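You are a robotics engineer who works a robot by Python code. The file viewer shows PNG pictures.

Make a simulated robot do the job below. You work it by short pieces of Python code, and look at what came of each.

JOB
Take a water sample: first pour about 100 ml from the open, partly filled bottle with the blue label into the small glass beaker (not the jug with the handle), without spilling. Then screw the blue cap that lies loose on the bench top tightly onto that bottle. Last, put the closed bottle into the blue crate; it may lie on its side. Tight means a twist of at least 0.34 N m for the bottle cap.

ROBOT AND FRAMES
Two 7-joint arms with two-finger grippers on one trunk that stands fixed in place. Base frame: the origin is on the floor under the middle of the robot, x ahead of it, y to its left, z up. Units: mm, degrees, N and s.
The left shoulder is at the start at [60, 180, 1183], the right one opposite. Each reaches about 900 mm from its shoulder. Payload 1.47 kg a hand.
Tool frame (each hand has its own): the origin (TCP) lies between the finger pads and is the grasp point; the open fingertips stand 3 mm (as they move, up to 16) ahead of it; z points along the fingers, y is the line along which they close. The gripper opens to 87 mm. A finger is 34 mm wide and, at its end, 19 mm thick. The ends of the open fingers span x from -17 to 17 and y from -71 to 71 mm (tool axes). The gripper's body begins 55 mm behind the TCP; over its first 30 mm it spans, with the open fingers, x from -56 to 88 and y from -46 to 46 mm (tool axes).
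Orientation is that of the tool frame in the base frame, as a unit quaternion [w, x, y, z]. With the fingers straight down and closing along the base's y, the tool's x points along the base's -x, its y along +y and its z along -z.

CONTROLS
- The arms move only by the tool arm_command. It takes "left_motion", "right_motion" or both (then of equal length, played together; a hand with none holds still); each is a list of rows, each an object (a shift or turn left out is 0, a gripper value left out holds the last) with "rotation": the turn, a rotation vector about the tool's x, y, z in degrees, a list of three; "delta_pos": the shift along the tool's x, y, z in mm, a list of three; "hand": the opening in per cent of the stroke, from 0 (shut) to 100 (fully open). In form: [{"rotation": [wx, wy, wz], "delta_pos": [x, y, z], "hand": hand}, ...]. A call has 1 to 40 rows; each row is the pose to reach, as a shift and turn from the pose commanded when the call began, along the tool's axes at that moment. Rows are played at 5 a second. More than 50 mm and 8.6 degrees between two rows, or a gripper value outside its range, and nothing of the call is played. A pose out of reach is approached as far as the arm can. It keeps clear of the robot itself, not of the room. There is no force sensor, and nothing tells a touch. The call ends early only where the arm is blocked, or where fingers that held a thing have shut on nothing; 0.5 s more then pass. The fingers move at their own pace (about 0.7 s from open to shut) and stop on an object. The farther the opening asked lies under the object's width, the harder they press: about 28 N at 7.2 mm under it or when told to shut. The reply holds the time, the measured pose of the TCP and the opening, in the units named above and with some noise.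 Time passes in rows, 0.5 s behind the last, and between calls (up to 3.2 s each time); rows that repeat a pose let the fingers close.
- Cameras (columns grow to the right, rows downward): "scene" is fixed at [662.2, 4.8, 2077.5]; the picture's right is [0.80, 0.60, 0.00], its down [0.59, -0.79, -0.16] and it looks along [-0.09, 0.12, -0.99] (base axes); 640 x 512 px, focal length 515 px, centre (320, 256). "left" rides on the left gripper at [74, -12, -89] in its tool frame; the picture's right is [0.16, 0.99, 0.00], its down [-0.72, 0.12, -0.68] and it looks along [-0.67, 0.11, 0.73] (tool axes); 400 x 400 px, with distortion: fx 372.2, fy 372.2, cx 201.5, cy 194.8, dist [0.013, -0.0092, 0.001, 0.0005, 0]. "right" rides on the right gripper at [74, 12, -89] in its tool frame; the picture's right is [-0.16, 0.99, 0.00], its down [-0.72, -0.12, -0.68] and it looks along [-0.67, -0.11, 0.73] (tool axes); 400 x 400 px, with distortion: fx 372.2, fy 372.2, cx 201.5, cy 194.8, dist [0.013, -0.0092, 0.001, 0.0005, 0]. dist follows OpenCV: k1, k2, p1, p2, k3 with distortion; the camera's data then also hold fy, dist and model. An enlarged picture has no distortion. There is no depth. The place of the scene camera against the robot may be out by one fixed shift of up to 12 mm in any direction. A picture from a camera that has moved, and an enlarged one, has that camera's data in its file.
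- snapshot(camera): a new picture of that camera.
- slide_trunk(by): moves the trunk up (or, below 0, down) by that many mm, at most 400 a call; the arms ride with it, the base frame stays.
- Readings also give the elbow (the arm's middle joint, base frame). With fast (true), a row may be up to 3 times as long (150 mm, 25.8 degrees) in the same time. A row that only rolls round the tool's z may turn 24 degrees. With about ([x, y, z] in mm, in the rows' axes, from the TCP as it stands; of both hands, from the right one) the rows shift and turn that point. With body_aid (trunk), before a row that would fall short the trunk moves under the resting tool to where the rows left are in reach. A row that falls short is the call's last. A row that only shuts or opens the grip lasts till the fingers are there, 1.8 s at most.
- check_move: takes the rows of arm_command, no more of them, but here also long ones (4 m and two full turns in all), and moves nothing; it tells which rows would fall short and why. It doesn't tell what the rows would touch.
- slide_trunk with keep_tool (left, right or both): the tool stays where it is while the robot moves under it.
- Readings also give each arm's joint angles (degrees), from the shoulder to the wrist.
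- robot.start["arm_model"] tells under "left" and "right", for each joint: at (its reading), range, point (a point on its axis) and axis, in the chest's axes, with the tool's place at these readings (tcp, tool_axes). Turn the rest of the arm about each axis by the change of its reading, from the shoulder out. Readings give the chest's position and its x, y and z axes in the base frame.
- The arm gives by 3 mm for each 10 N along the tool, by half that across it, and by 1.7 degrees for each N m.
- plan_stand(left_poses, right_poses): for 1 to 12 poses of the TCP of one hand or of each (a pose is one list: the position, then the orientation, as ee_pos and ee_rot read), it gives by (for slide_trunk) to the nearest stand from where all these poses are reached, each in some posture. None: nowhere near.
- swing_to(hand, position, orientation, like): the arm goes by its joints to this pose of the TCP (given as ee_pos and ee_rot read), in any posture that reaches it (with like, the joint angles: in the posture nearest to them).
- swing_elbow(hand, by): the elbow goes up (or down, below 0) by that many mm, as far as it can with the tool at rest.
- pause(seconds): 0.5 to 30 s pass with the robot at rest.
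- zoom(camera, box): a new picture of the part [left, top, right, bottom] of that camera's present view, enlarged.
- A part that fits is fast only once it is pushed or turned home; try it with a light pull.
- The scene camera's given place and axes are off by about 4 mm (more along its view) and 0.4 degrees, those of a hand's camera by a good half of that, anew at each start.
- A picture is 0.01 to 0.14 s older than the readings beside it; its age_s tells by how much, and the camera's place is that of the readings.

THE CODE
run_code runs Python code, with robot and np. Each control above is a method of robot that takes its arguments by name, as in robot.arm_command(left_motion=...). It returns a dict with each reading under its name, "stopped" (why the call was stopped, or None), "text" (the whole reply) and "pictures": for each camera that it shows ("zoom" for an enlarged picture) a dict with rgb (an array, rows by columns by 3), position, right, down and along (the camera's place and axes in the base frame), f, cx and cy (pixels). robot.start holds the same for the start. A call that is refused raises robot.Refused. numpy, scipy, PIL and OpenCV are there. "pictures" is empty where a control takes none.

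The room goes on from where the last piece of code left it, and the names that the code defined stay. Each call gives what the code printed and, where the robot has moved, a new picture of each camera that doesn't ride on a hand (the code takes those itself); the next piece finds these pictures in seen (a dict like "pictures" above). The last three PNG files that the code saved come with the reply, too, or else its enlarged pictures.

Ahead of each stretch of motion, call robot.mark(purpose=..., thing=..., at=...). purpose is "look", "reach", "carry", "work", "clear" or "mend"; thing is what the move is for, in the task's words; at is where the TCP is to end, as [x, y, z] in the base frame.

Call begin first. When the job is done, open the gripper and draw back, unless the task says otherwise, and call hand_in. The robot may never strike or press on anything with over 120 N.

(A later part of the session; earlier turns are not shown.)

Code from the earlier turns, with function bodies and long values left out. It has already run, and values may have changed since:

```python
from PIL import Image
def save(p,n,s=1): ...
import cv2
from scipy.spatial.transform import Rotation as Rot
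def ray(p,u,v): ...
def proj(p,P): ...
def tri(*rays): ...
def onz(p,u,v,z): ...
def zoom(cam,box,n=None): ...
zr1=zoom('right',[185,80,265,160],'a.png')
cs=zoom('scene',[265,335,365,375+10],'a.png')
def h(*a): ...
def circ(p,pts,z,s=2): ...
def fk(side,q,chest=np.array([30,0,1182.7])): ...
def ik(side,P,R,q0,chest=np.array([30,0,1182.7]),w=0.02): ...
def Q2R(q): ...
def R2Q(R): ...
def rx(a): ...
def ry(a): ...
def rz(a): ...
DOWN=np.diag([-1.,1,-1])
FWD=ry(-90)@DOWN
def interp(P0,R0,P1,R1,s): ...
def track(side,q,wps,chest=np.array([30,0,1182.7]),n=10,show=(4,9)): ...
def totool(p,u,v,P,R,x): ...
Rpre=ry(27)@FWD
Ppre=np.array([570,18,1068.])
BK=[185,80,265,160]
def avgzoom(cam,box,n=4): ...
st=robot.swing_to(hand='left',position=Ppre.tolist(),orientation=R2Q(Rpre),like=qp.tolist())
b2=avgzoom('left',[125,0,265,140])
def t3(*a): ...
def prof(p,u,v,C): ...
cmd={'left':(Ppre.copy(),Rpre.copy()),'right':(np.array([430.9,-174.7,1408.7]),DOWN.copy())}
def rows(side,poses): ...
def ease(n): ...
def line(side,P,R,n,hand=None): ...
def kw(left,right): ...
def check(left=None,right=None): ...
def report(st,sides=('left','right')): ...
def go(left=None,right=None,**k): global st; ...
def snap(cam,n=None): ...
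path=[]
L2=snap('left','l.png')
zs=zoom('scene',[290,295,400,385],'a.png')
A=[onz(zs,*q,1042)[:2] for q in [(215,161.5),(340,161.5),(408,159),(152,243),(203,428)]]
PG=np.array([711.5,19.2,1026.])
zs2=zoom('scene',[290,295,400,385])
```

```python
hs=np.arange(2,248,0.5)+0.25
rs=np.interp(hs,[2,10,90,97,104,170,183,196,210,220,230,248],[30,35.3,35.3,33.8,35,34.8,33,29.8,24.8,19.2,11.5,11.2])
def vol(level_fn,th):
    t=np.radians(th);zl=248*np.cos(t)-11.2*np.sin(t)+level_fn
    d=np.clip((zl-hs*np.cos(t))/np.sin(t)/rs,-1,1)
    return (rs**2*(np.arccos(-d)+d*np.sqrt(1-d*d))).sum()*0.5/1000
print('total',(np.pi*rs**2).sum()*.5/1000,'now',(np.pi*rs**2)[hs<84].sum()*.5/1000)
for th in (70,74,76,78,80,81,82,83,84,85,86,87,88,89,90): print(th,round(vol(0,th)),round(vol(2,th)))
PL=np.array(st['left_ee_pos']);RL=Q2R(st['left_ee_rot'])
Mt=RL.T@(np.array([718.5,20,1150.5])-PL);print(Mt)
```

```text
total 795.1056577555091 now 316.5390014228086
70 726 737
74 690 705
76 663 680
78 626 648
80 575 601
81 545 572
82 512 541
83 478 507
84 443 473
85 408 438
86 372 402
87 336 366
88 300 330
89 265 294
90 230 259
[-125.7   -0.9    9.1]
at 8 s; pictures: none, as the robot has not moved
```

```python
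Mt=np.array([-125.7,-0.7,9.0])
def sm(a,b,s):
    u=np.clip((s-a)/(b-a),0,1);return u*u*(3-2*u)
def pourpose(Mw,th):
    R=rx(th)@FWD;return np.array(Mw,float)-R@Mt,R
MW=np.array([699.5,-170,1033.])
Pe,Re=pourpose(MW,78);print(Pe)
P0=cmd['left'][0];path=[];n=28
for i in range(1,n+1):
    s=i/n
    th=78*sm(0.15,1,s)
    P=P0+(Pe-P0)*np.array([sm(.12,.9,s),sm(.12,.9,s),0])+np.array([0,0,28*sm(0.03,.25,s)+(Pe[2]-P0[2]-28)*sm(.45,1,s)])
    path.append((P,rx(th)@FWD,45))
    if i%3==1: print(P,round(th),round(P[2]-122*np.cos(np.radians(th))-36*np.sin(np.radians(th))),P+path[-1][1]@Mt)
check(left=path)
robot.mark(purpose='carry',thing='open bottle to the small glass beaker',at=Pe.tolist())
go(left=path)
R2=snap('right','r.png')
zs3=zoom('scene',[235,295,400,455]);save(zs3,'a.png',2)
L4=snap('left','l.png')
```

```text
[ 690.5  -46.9 1007.6]
[ 711.5   19.2 1026.1] 0 904 [ 720.5   18.5 1151.8]
[ 711.4   19.  1040.5] 0 919 [ 720.4   18.3 1166.2]
[ 709.9   14.3 1054. ] 3 930 [ 718.9    7.1 1179.5]
[ 706.9    4.6 1054. ] 12 927 [ 715.9  -21.5 1177. ]
[ 702.8   -8.1 1053.9] 24 928 [ 711.8  -60.  1168.4]
[ 698.5  -21.6 1048.2] 39 930 [ 707.5 -100.4 1146.1]
[ 694.6  -33.9 1036.6] 53 934 [ 703.6 -134.7 1111.7]
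[ 691.7  -43.1 1023.2] 66 940 [ 700.7 -157.8 1074.4]
[ 690.5  -46.9 1012.2] 75 945 [ 699.5 -168.3 1044.9]
[ 690.5  -46.9 1007.6] 78 947 [ 699.5 -170.  1033. ]
every row is in reach
t 14.2 stopped None chest [30.4, 0.5, 1183.0]
left [ 692.1  -48.5 1007.1] err [ 1.6 -1.6 -0.5] rot err [-0.06, -0.14, -0.22] open 58.8 q [-40.6, 76.8, -26.8, 96.2, 32.5, -68.7, -80.5] elbow [345.0, -12.2, 1308.8]
right [ 431.4 -174.7 1408.5] err [ 0.5  0.  -0.2] rot err [0.0, 0.11, 0.0] open 87.1 q [-7.2, 4.1, 15.7, 87.2, -19.6, 96.6, 22.0] elbow [117.8, -287.7, 1527.8]
at 14 s; pictures: scene, r.png, a.png, l.png
```

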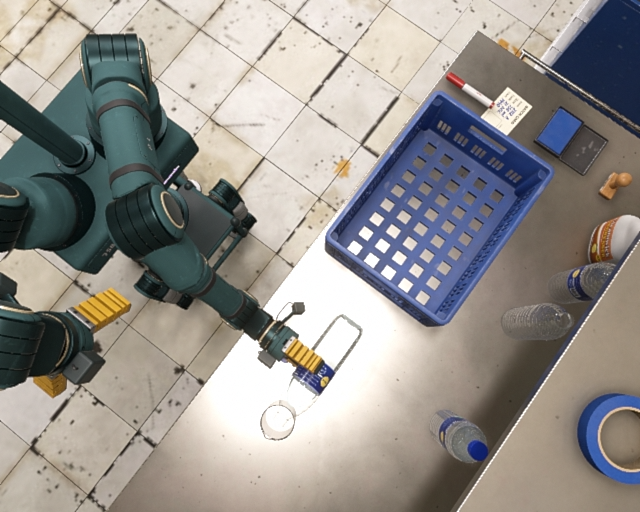

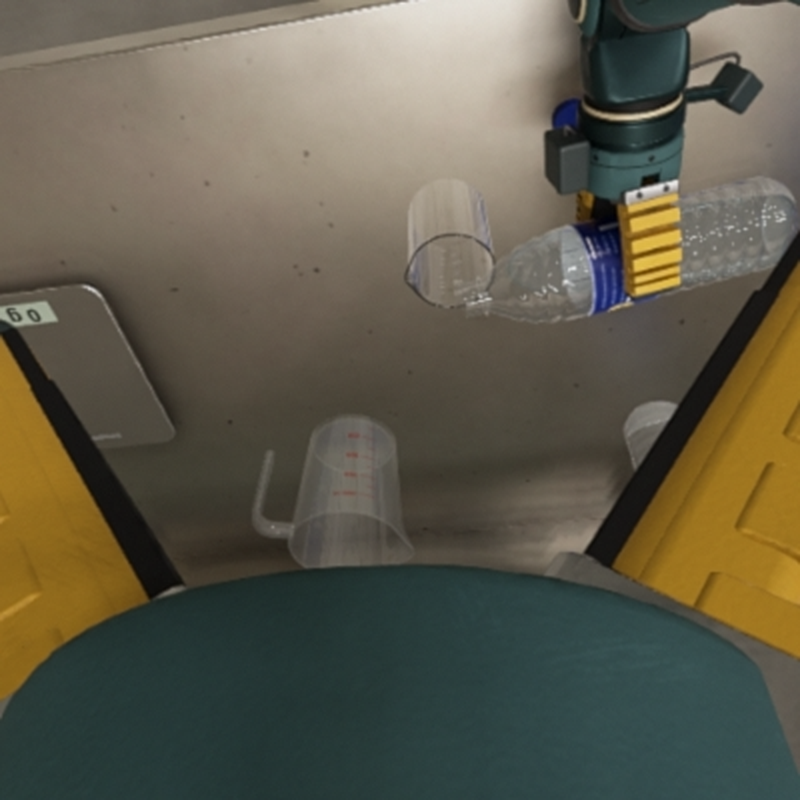

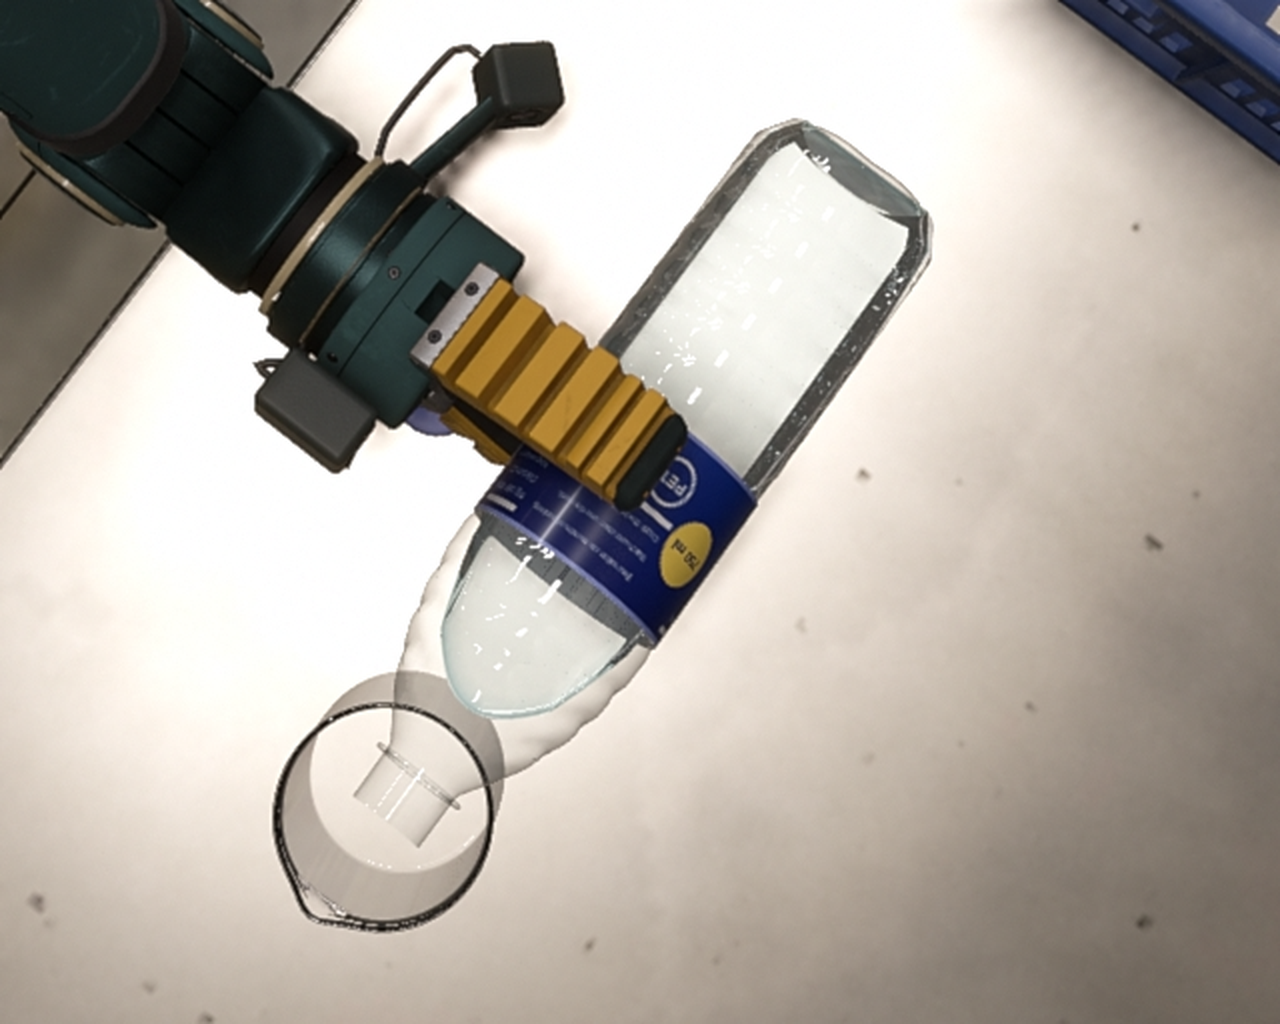

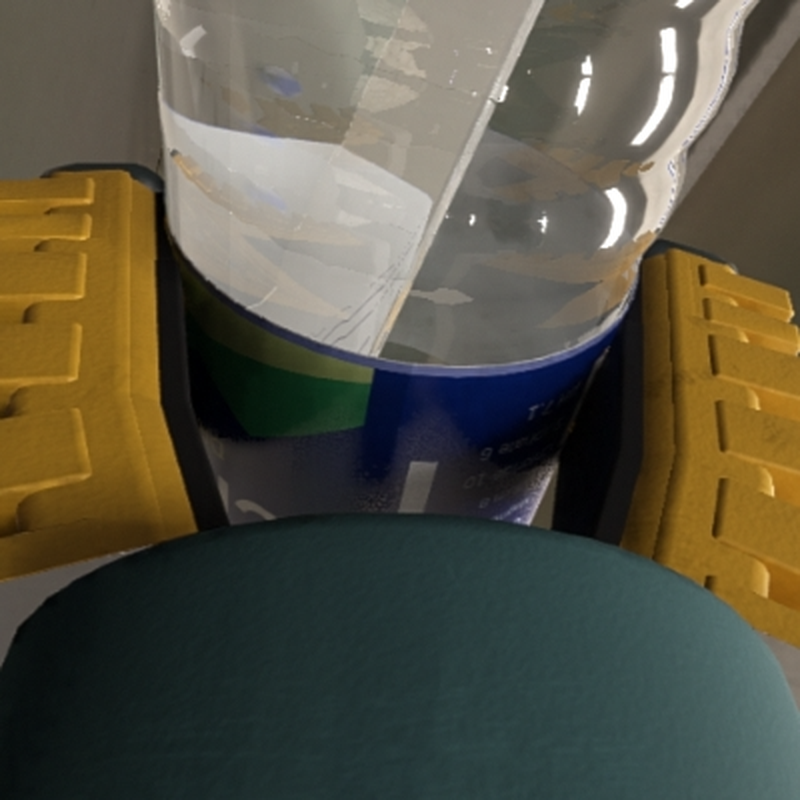

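```python
print('mouth scene',onz(zs3,*h(386,820),1033),'beaker',circ(zs3,[(383,704),(493,815),(383,930),(275,815),(305,738),(461,738),(461,894)],996))
print('water front',onz(zs3,*h(468,708),1001))
zr=avgzoom('right',[190,85,290,175]);save(zr,'a.png',3)
marks={25:(358,451),50:(370,473),75:(362,495),100:(375,518),125:(364,542),150:(377,565),200:(381,613),250:(384,664)}
def oncyl(p,u,v,C,r,far=True):
    o,d=ray(p,u,v);a=d[:2]@d[:2];b=(o[:2]-C)@d[:2];c=((o[:2]-C)**2).sum()-r*r
    t=(-b+(1 if far else -1)*np.sqrt(b*b-a*c))/a;return o+t*d
CB=np.array([696.3,-177.3])
for k,q in marks.items(): print(k,oncyl(zr1,*h(*q),CB,33.7))
```

```text
mouth scene [ 696.1 -177.2 1033. ] beaker (array([ 695.9, -183.3,   34.4]), 0.31)
water front [ 696.9 -140.2 1001. ]
25 [ 728.8 -186.1  911.2]
50 [ 729.3 -184.2  918.4]
75 [ 728.9 -185.9  925.8]
100 [ 729.4 -183.9  933. ]
125 [ 728.8 -186.1  941. ]
150 [ 729.3 -184.1  947.9]
200 [ 729.3 -184.   962.6]
250 [ 729.3 -184.1  977.7]
at 14 s; pictures: a.png
```

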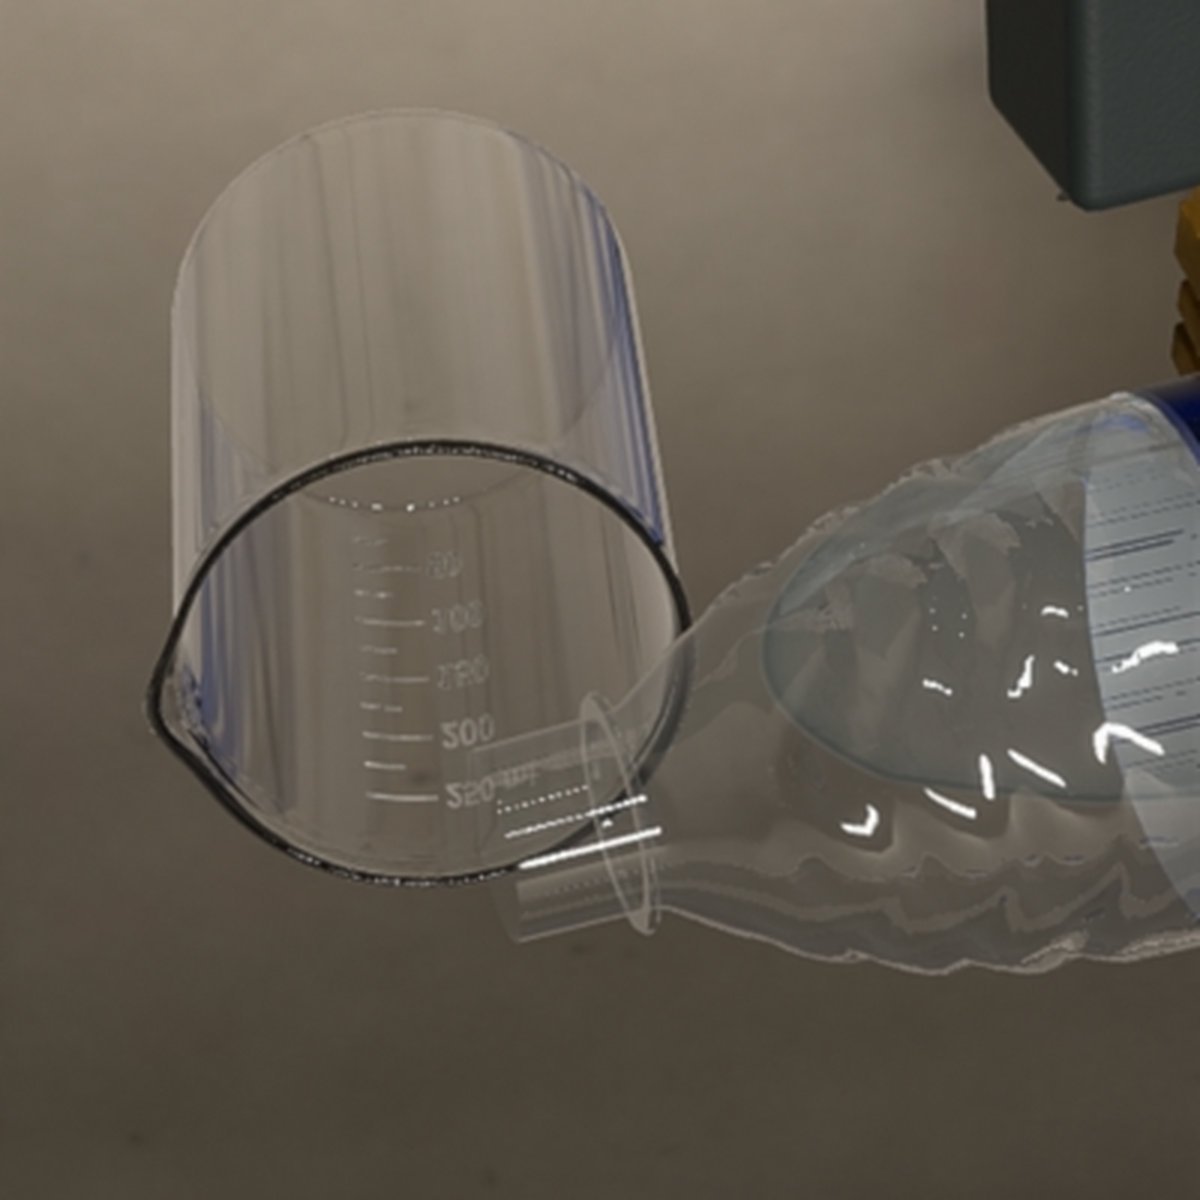

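```python
o,d=ray(zr,*t3(493,845));print('mouth z',o+d*(696.5-o[0])/d[0]);print(vol(-24.3,78),vol(-22.9,78))
tilt=78.
def pour_to(th,n,Mw=None,hold=0):
    global tilt,MW
    M1=MW if Mw is None else np.array(Mw,float)
    path=[pourpose(MW+(M1-MW)*s,tilt+(th-tilt)*s) for s in ease(n)]
    path+=[path[-1]]*hold
    go(left=path);tilt=th;MW=M1
robot.mark(purpose='work',thing='pour about 100 ml from the bottle into the small glass beaker',at=pourpose([699,-169,1029],91)[0].tolist())
pour_to(89,14,[699,-169,1029])
zr=avgzoom('right',[190,85,290,175]);save(zr,'a.png',3)
zs3=zoom('scene',[235,365,345,450]);save(zs3,'b.png',2)
```

```text
mouth z [ 696.5 -171.4 1035.5]
313.9585300565731 332.1156413221662
t 17.1 stopped None chest [30.3, 0.4, 1182.9]
left [ 690.8  -43.  1026.9] err [ 0.8  0.3 -0.6] rot err [-0.32, 0.05, -0.29] open 58.8 q [-43.1, 74.9, -29.8, 98.2, 32.7, -66.6, -89.6] elbow [334.4, -18.0, 1321.2]
right [ 431.3 -174.7 1408.6] err [ 0.4  0.  -0.1] rot err [0.0, 0.11, 0.0] open 87.1 q [-7.2, 4.1, 15.8, 87.2, -19.6, 96.6, 22.0] elbow [117.8, -287.7, 1527.8]
at 18 s; pictures: scene, a.png, b.png
```

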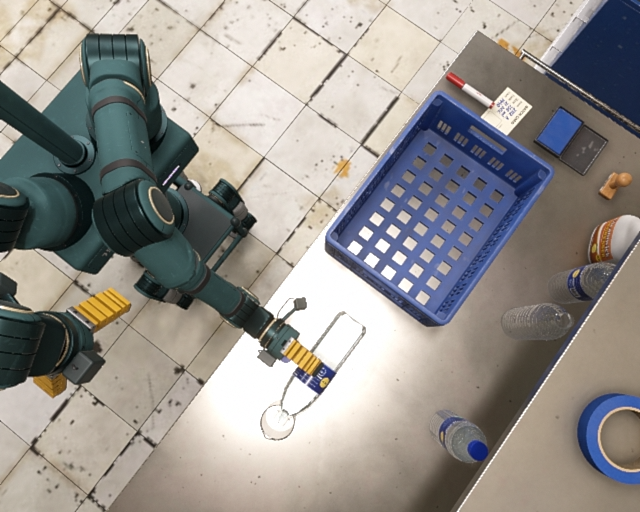

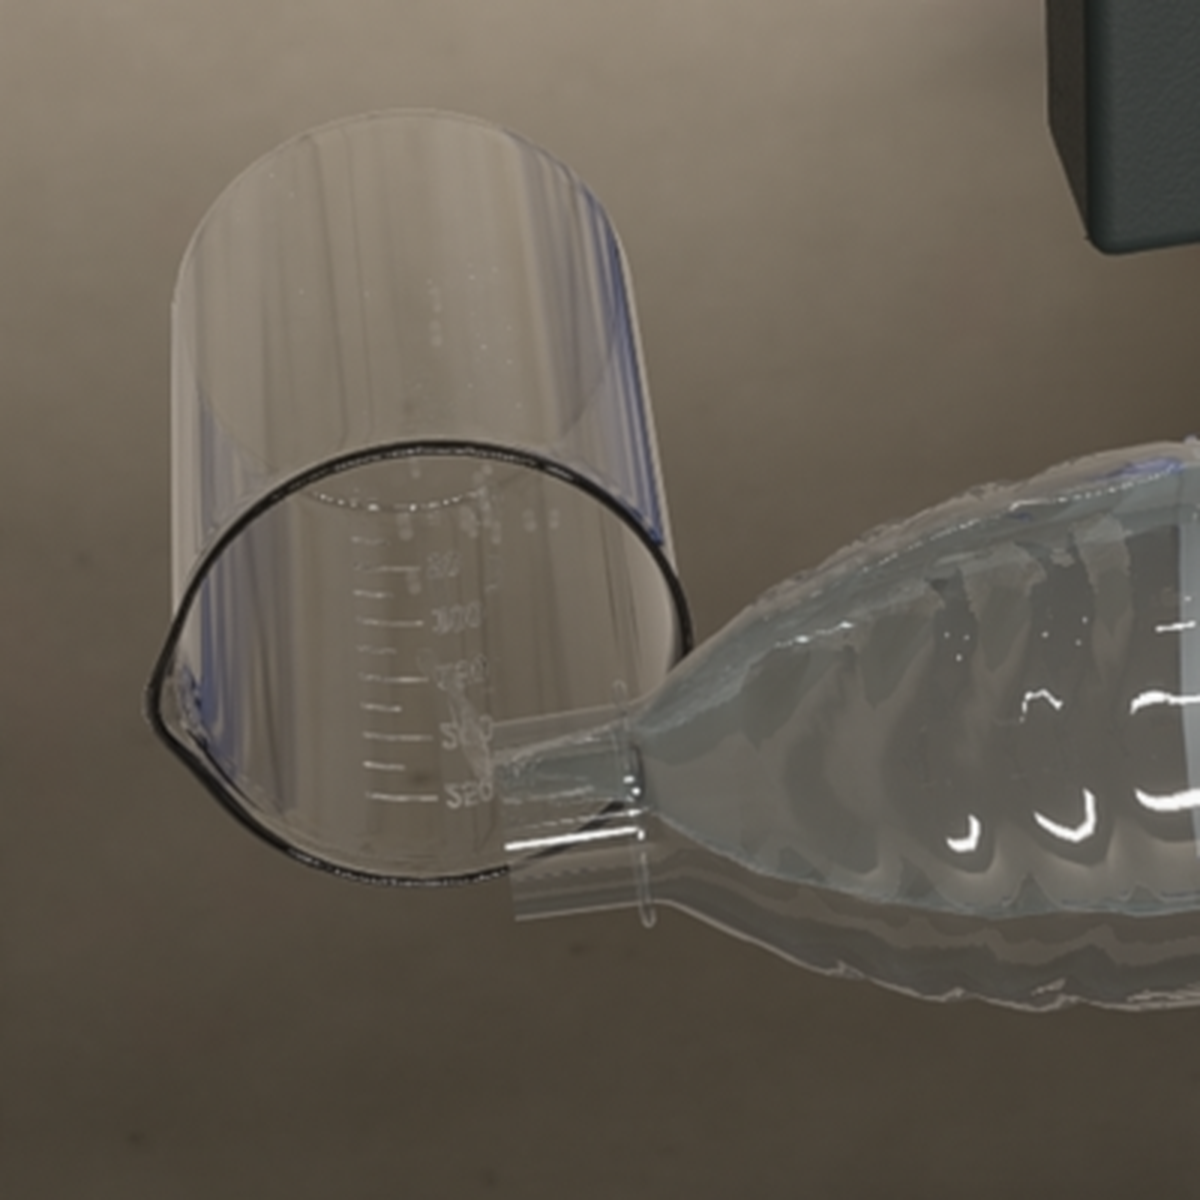

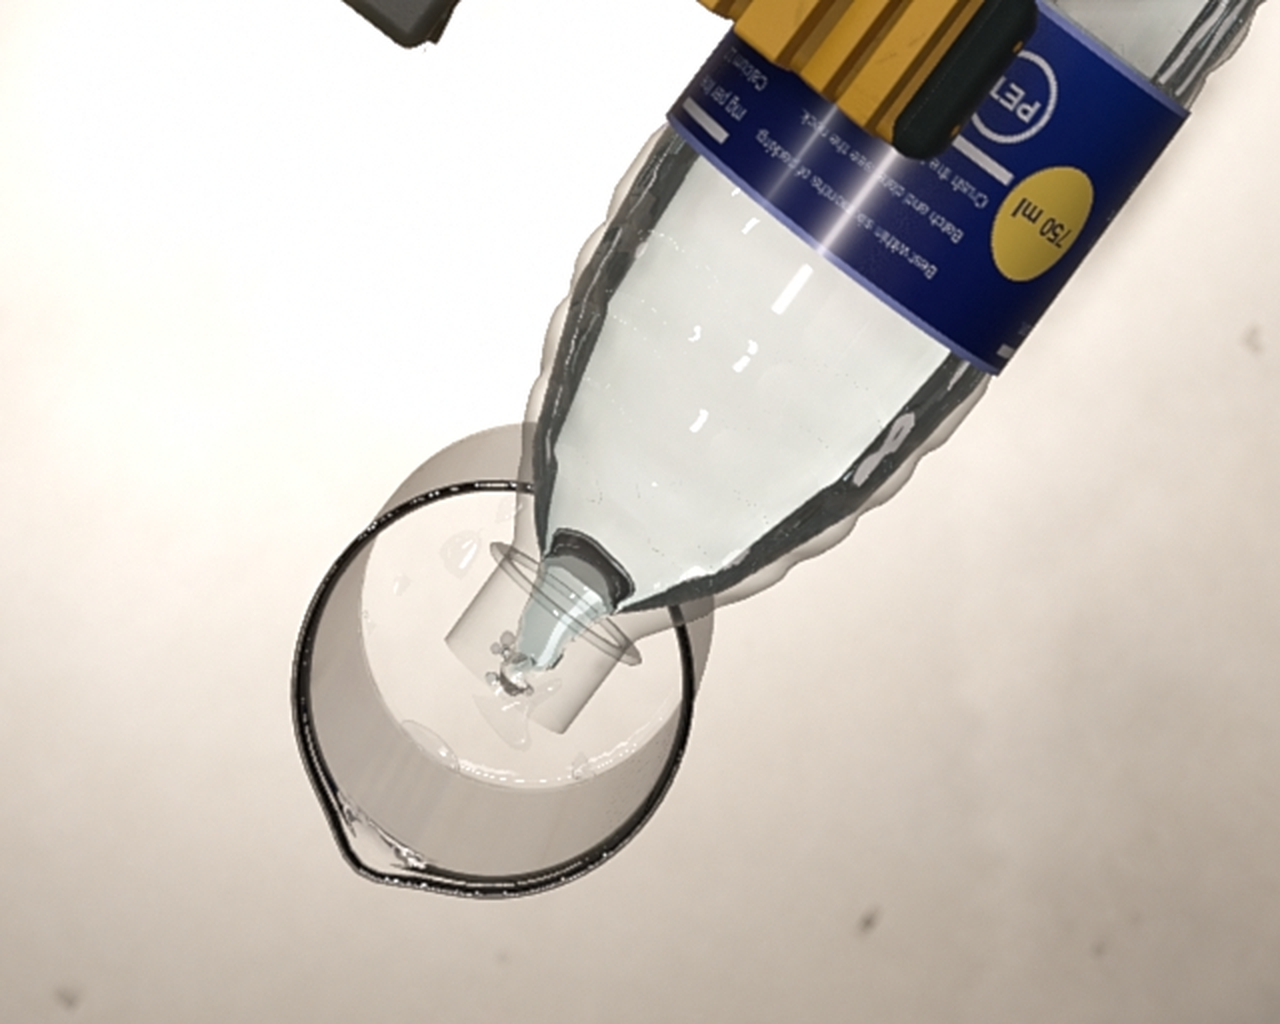

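```python
w0=zoom('right',BK,'a.png')
pour_to(91,6)
w1=zoom('right',BK,'b.png')
```

```text
t 23.2 stopped None chest [30.3, 0.5, 1182.9]
left [ 689.6  -42.8 1031.6] err [-0.4  0.5 -0.3] rot err [0.2, -0.05, -0.29] open 58.8 q [-43.9, 74.5, -30.6, 98.7, 32.9, -66.0, -91.5] elbow [333.4, -21.1, 1324.5]
right [ 431.3 -174.6 1408.5] err [ 0.4  0.1 -0.2] rot err [0.0, 0.11, 0.0] open 87.1 q [-7.2, 4.1, 15.8, 87.2, -19.6, 96.6, 22.0] elbow [117.8, -287.7, 1527.8]
at 23 s; pictures: scene, a.png, b.png
```

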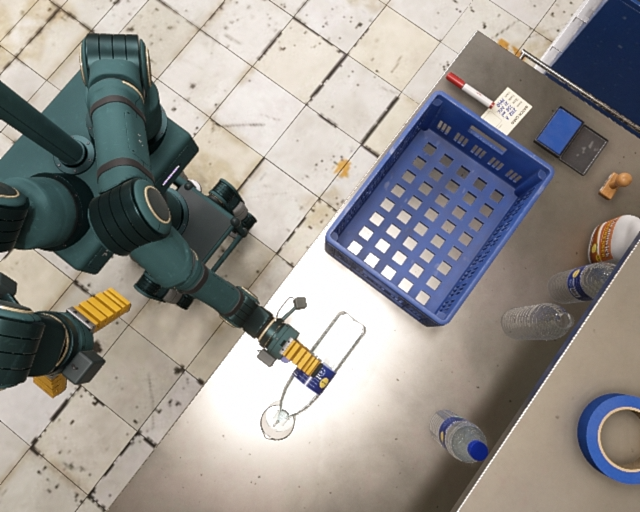

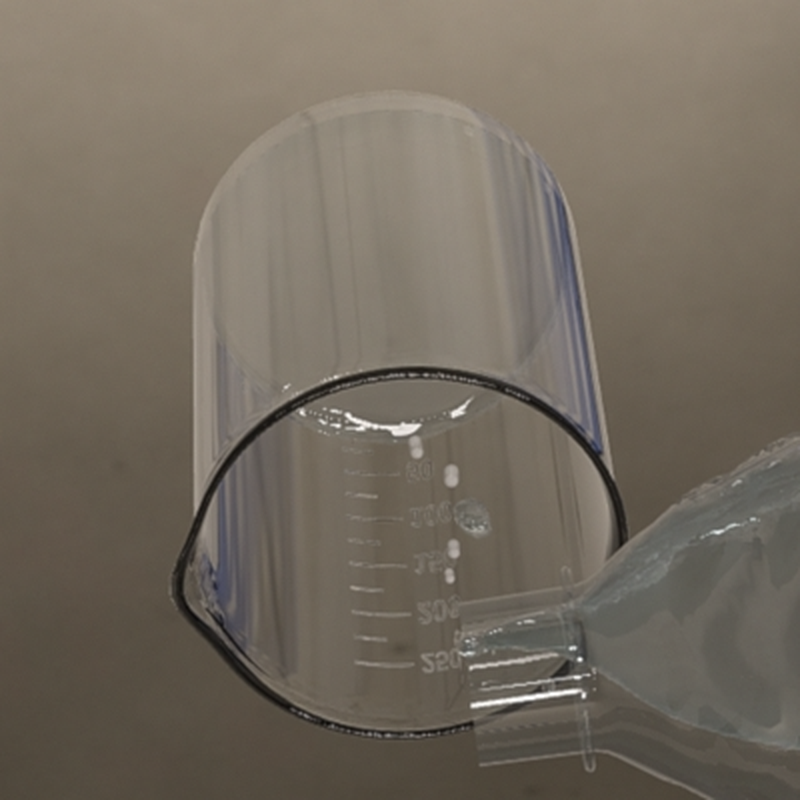

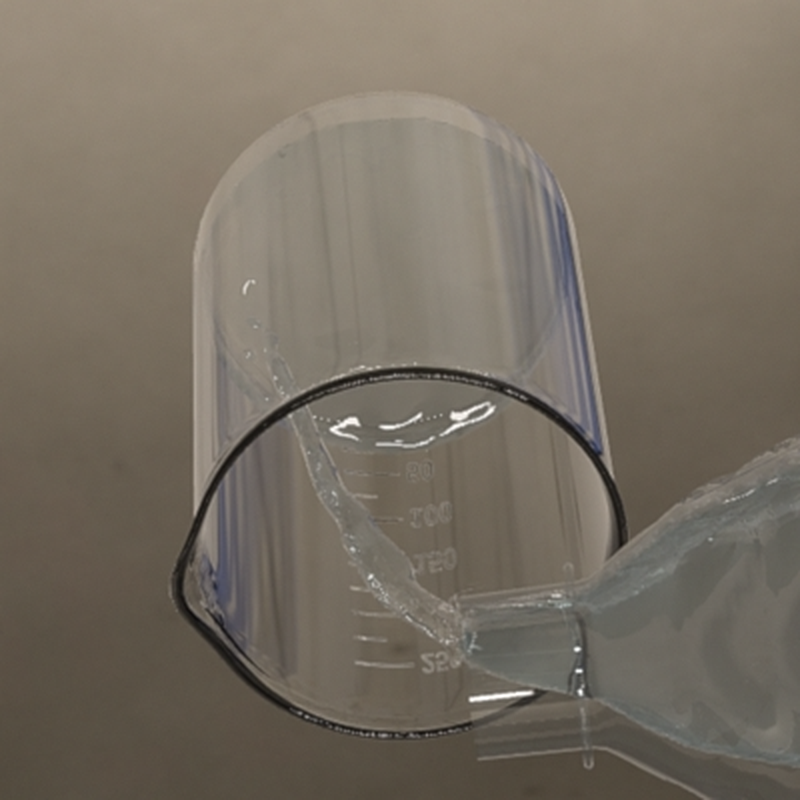

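```python
w2=zoom('right',BK,'a.png')
def overlay(p,n,vols=(50,75,100,125),s=3):
    im=cv2.resize(np.array(p['rgb']).astype(np.uint8),None,fx=s,fy=s,interpolation=cv2.INTER_CUBIC)
    for v in vols:
        z=903.7+v*0.295
        for a0 in (180,0):
            a=np.radians(np.array([-25,-20,20,25])+a0)
            for u,w in proj(p,np.c_[CB[0]+32.8*np.cos(a),CB[1]+32.8*np.sin(a),np.full(4,z)]):
                cv2.circle(im,(int(u*s+1),int(w*s+1)),2,(255,0,0) if v==100 else (0,255,0),-1)
    Image.fromarray(im).save(n)
overlay(w2,'a.png')
```

```text
at 26 s; pictures: a.png
```

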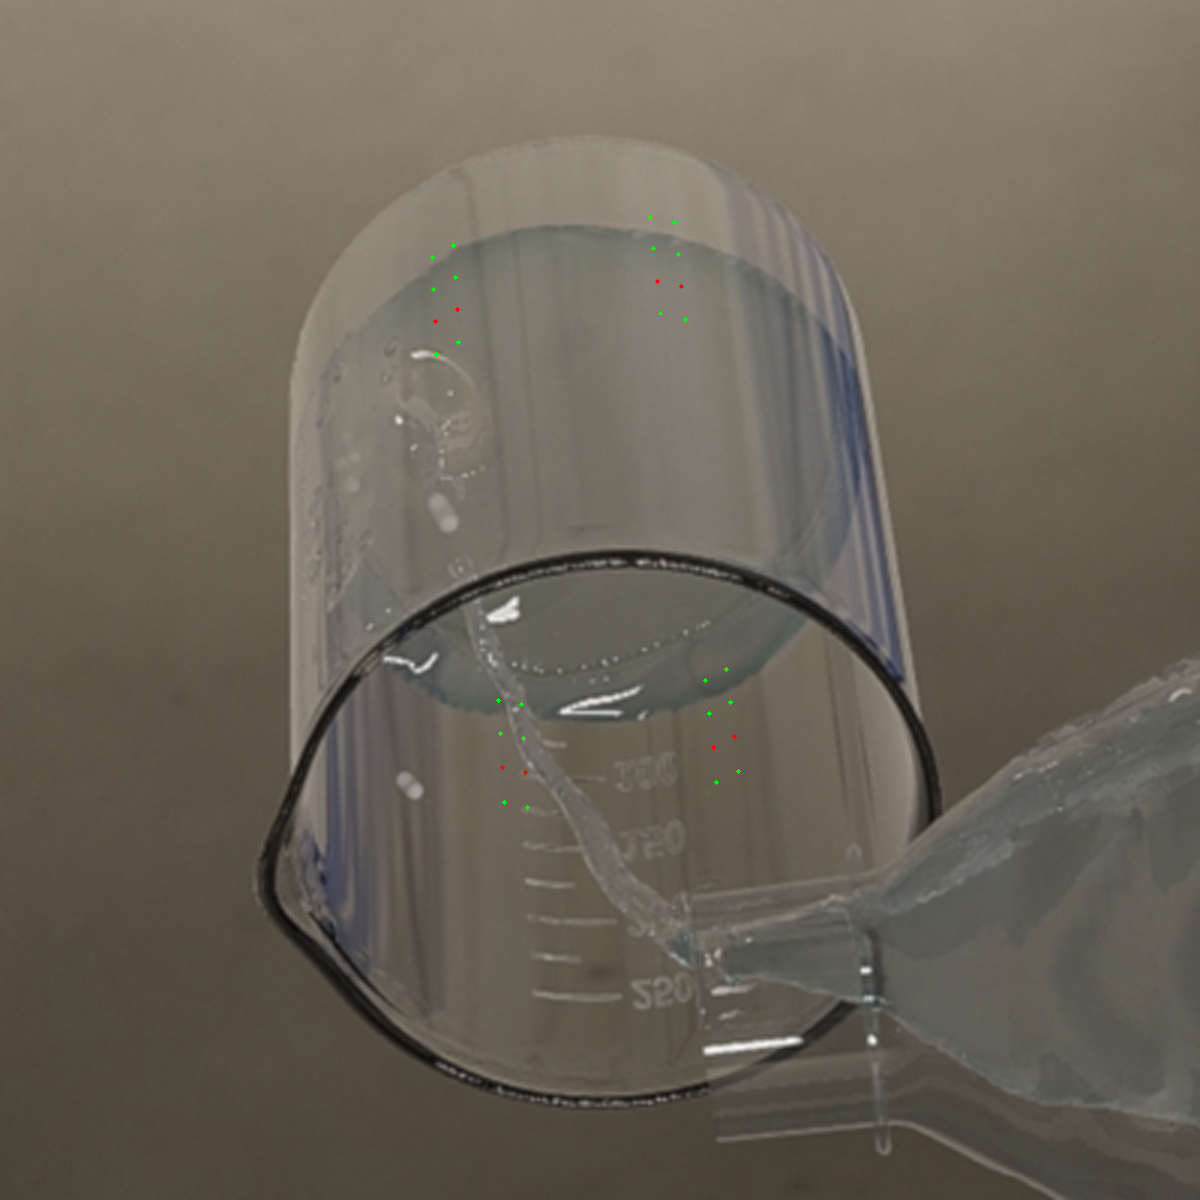

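```python
def level(p):
    a=np.array(p['rgb'],float)[:,182:208].mean(1);c=(a[:,0]-a[:,1])/a[:,1]
    g=np.array([c[i-4:i].mean()-c[i:i+4].mean() for i in range(55,140)])
    i=int(g.argmax())+55
    return (oncyl(p,195,i-0.5,CB,32.8,False)[2]-903.7)/0.295
print('test',level(w2))
v=level(zoom('right',BK));print('now',v)
if v<88: pour_to(91.7,3)
log=[]
for i in range(14):
    w3=zoom('right',BK);v=level(w3);log.append(round(v))
    if v>=97: break
    robot.pause(seconds=0.5)
print(log)
pour_to(80,7,[699,-169,1032])
w4=zoom('right',BK);print(level(w4));overlay(w3,'a.png');overlay(w4,'b.png')
```

```text
test 59.15762501891758
now 80.51374364127095
t 30.9 stopped None chest [30.2, 0.5, 1182.9]
left [ 688.8  -43.9 1032.7] err [-1.2 -0.5 -0.7] rot err [0.08, -0.05, -0.17] open 58.8 q [-44.2, 74.5, -30.8, 98.8, 33.1, -65.9, -92.1] elbow [329.9, -18.9, 1326.3]
right [ 431.2 -174.7 1408.6] err [ 0.3  0.  -0.1] rot err [0.0, 0.11, 0.0] open 87.1 q [-7.2, 4.1, 15.8, 87.2, -19.6, 96.6, 22.0] elbow [117.8, -287.7, 1527.8]
[86, 92, 97, 99]
t 35.2 stopped None chest [30.3, 0.5, 1182.9]
left [ 690.7  -44.7 1011.5] err [0.7 0.4 0.6] rot err [-0.05, 0.04, -0.18] open 58.8 q [-40.6, 76.1, -26.9, 96.8, 32.3, -68.4, -82.6] elbow [342.9, -12.8, 1311.8]
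right [ 431.3 -174.6 1408.6] err [ 0.4  0.1 -0.1] rot err [0.0, 0.11, 0.0] open 87.1 q [-7.2, 4.1, 15.7, 87.2, -19.6, 96.6, 22.0] elbow [117.8, -287.7, 1527.8]
101.33883247617632
at 35 s; pictures: scene, a.png, b.png
```

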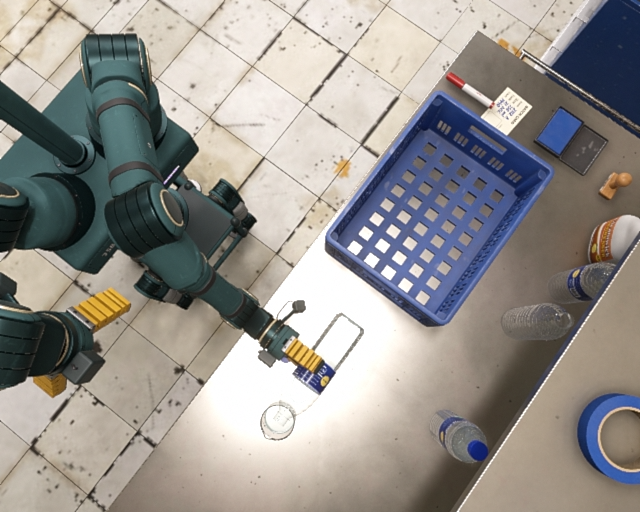

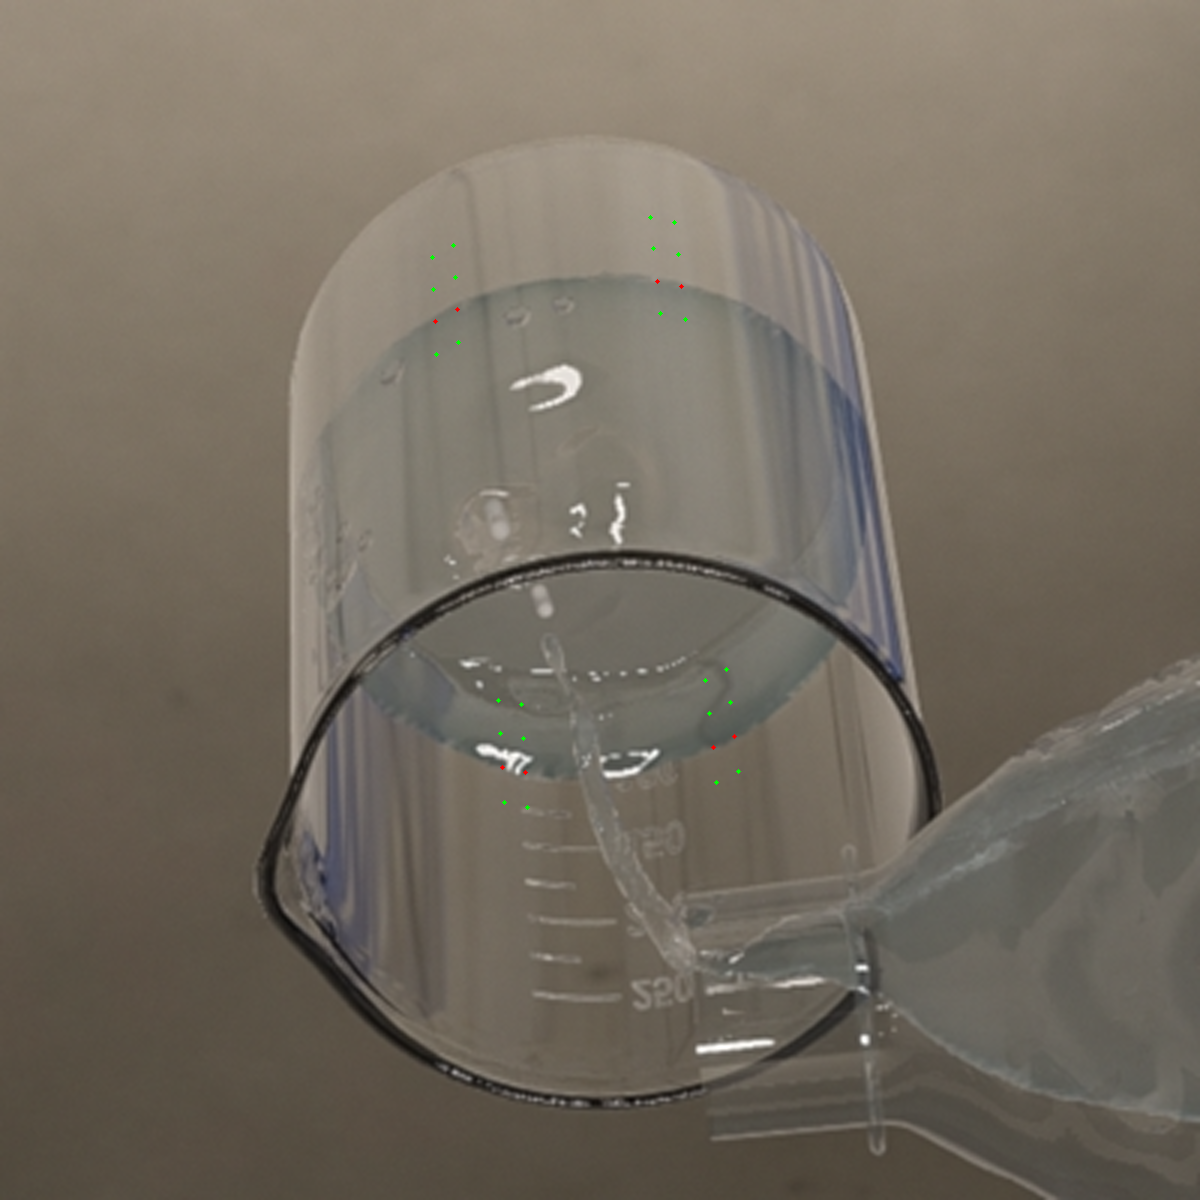

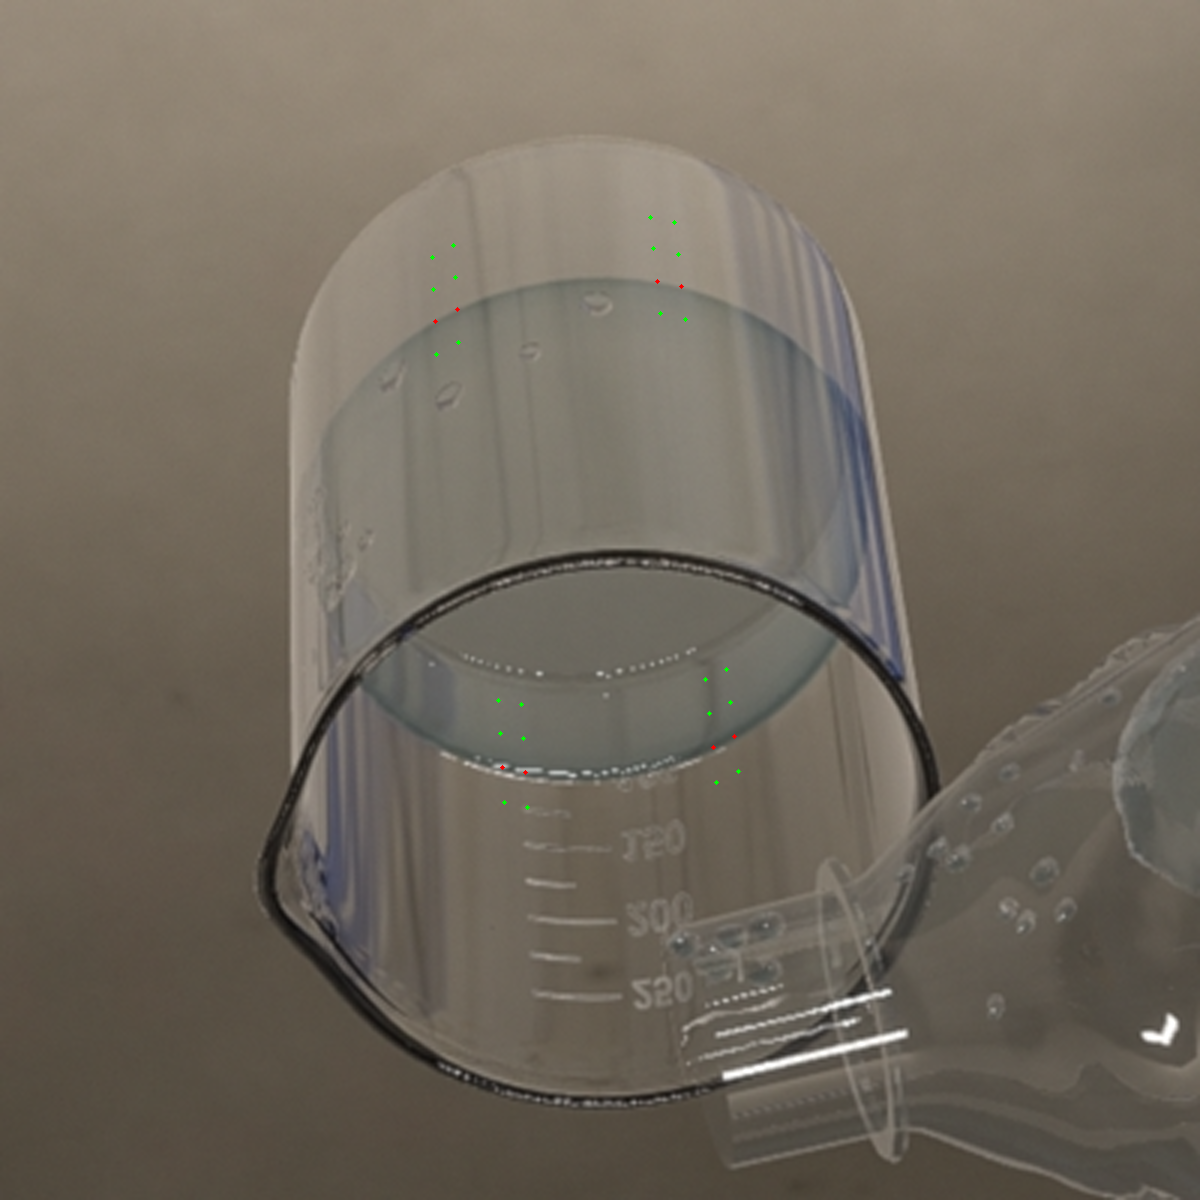

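```python
PS=np.array([592,75,1026.5]);n=30
P0=cmd['left'][0];Q0=cmd['right'][0];QA=np.array([628,-69.5,1045.]);YAW=185
pl=[];pr=[]
def trap(s,a=0.15):
    s=np.clip(s,0,1);v=1/(1-a)
    return v*s*s/(2*a) if s<a else (1-v*(1-s)**2/(2*a) if s>1-a else v*(s-a/2))
for i in range(1,n+1):
    s=i/n
    th=80*(1-sm(0,.7,s))
    P=P0+(PS-P0)*np.array([sm(.15,.8,s),sm(.1,.8,s),0])+np.array([0,0,(1058-P0[2])*sm(0,.45,s)+(PS[2]-1058)*sm(.7,1,s)])
    pl.append((P,rx(th)@FWD))
    Q=Q0+(QA-Q0)*np.array([sm(.1,.9,s),sm(.35,1,s),sm(.25,1,s)])
    pr.append((Q,rz(YAW*trap(s))@DOWN,100-42*sm(.3,.6,s)))
def segd(a,b,c,d):
    t=np.linspace(0,1,15)[:,None];A=a+(b-a)*t;B=c+(d-c)*t
    return np.linalg.norm(A[:,None]-B[None],axis=2).min()
def simul(pl,pr,every=3):
    ql=np.array(st['left_joint angles']);qr=np.array(st['right_joint angles'])
    for i,(a,b) in enumerate(zip(pl,pr)):
        ql,e1=ik('left',a[0],a[1],ql);qr,e2=ik('right',b[0],b[1],qr)
        A=fk('left',ql)[2];B=fk('right',qr)[2]
        ca=[A[1],A[3],A[4],A[5],a[0]];cb=[B[1],B[3],B[4],B[5],b[0]]
        d=min(segd(ca[j],ca[j+1],cb[k],cb[k+1]) for j in range(4) for k in range(4))
        if i%every==every-1: print(i,round(d),'bottom',a[0]+a[1]@np.array([122,0,9]),'qr',qr,'el',A[3],B[3],round(e1+e2,1))
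simul(pl+[pl[-1]]*6,pr+[(np.array([628,-69.5,920.]),pr[-1][1])]*3+[(np.array([601,75,1160.]),rz(200)@DOWN)]*3)
check(pl,pr)
```

```text
2 210 bottom [699.   73.1 986.4] qr [ -7.    4.1  16.   87.2 -19.7  96.6  14.8] el [ 346.5   -4.6 1316.4] [ 120.4 -286.6 1527.4] 0.0
5 219 bottom [697.3  71.3 977.3] qr [ -6.1   5.5  16.8  85.6 -20.1  96.8  -5.3] el [ 350.7   14.3 1331.1] [ 128.8 -285.6 1526.2] 0.0
8 236 bottom [685.8  70.1 965. ] qr [ -4.7   8.9  18.   82.3 -21.3  96.8 -27.4] el [ 354.9   43.6 1351.2] [ 150.3 -283.2 1521.9] 0.0
11 250 bottom [666.7  65.9 952.3] qr [ -2.1  13.3  19.3  82.3 -23.   92.6 -49. ] el [ 358.6   77.9 1368.1] [ 177.4 -282.8 1513.7] 0.0
14 265 bottom [644.4  61.1 940.6] qr [  0.6  19.4  21.3  84.  -25.8  85.7 -68.6] el [ 363.   110.5 1375.8] [ 214.1 -282.  1498.5] 0.0
17 268 bottom [623.1  60.6 936.4] qr [  2.6  27.6  23.6  84.9 -30.3  78.5 -86.5] el [ 365.2  137.2 1380. ] [ 259.7 -279.4 1472.8] 0.0
20 217 bottom [607.2  68.3 936. ] qr [   4.    37.    25.7   83.9  -36.    72.7 -103.8] el [ 365.   151.8 1383. ] [ 306.5 -273.3 1436.5] 0.0
23 180 bottom [601.   75.  927.8] qr [   4.9   45.8   27.7   81.8  -42.    68.8 -121.3] el [ 368.8  153.3 1377.2] [ 344.4 -265.2 1396.5] 0.0
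26 158 bottom [601.   75.  912.7] qr [   5.8   51.8   29.5   80.9  -47.1   66.5 -137.7] el [ 376.7  149.7 1363.5] [ 366.6 -260.  1365.7] 0.0
29 150 bottom [601.   75.  904.5] qr [   6.1   53.8   30.1   81.1  -49.    65.4 -143.3] el [ 380.7  147.9 1356. ] [ 373.2 -258.2 1354.9] 0.0
32 149 bottom [601.   75.  904.5] qr [   7.3   64.8   24.7   80.6  -55.5   54.6 -140.2] el [ 380.7  147.9 1356. ] [ 403.  -249.1 1289.8] 0.0
35 134 bottom [601.   75.  904.5] qr [ -10.1   55.6   36.2   68.4  -45.9   81.  -149. ] el [ 380.7  147.9 1356. ] [ 368.6 -169.1 1379.2] 0.0
every row is in reach
at 36 s; pictures: scene
```

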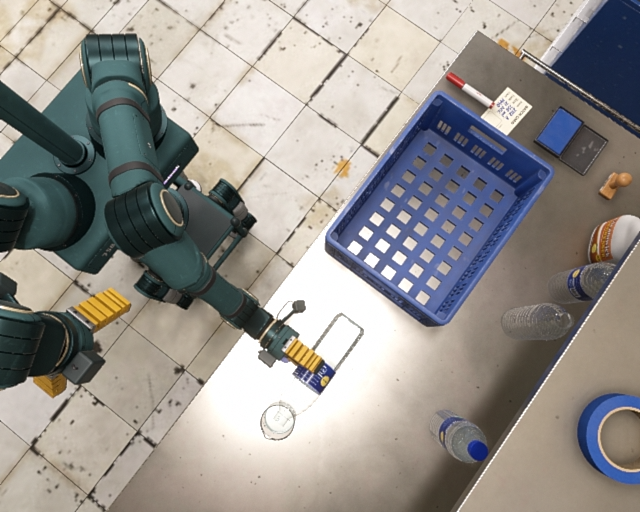

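```python
PS=np.array([592,75,1025.5]);YAW=200;QA=np.array([628,-69.5,1020.])
pl=[];pr=[]
for i in range(1,n+1):
    s=i/n
    th=80*(1-sm(0,.7,s))
    P=P0+(PS-P0)*np.array([sm(.15,.8,s),sm(.1,.8,s),0])+np.array([0,0,(1058-P0[2])*sm(0,.45,s)+(PS[2]-1058)*sm(.7,1,s)])
    pl.append((P,rx(th)@FWD))
    Q=Q0+(QA-Q0)*np.array([sm(.1,.9,s),sm(.35,1,s),sm(.25,1,s)])
    pr.append((Q,rz(YAW*trap(s))@DOWN,100 if s<.4 else 58))
robot.mark(purpose='carry',thing='open bottle, upright onto the bench for capping',at=PS.tolist())
go(left=pl[:15],right=pr[:15]) if False else None
robot.mark(purpose='reach',thing='loose blue cap, while the other hand stands the bottle upright',at=[628,-69.5,920])
go(left=pl,right=pr)
R3=snap('right','r.png');stA=st
zs3=zoom('scene',[235,255,400,400]);save(zs3,'a.png',2)
L5=snap('left','l.png')
```

```text
t 42.1 stopped None chest [30.1, 0.5, 1182.9]
left [ 593.9   75.6 1024.7] err [ 1.9  0.6 -0.8] rot err [-0.0, -0.16, -0.16] open 58.8 q [-17.0, 60.0, -10.0, 125.3, 11.7, -93.1, -10.6] elbow [379.4, 148.5, 1353.9]
right [ 627.4  -70.7 1018.8] err [-0.6 -1.2 -1.2] rot err [0.19, 0.27, 0.04] open 52.3 q [6.6, 55.9, 29.2, 81.6, -50.3, 63.0, -157.6] elbow [382.9, -258.9, 1344.1]
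at 42 s; pictures: scene, r.png, a.png, l.png
```

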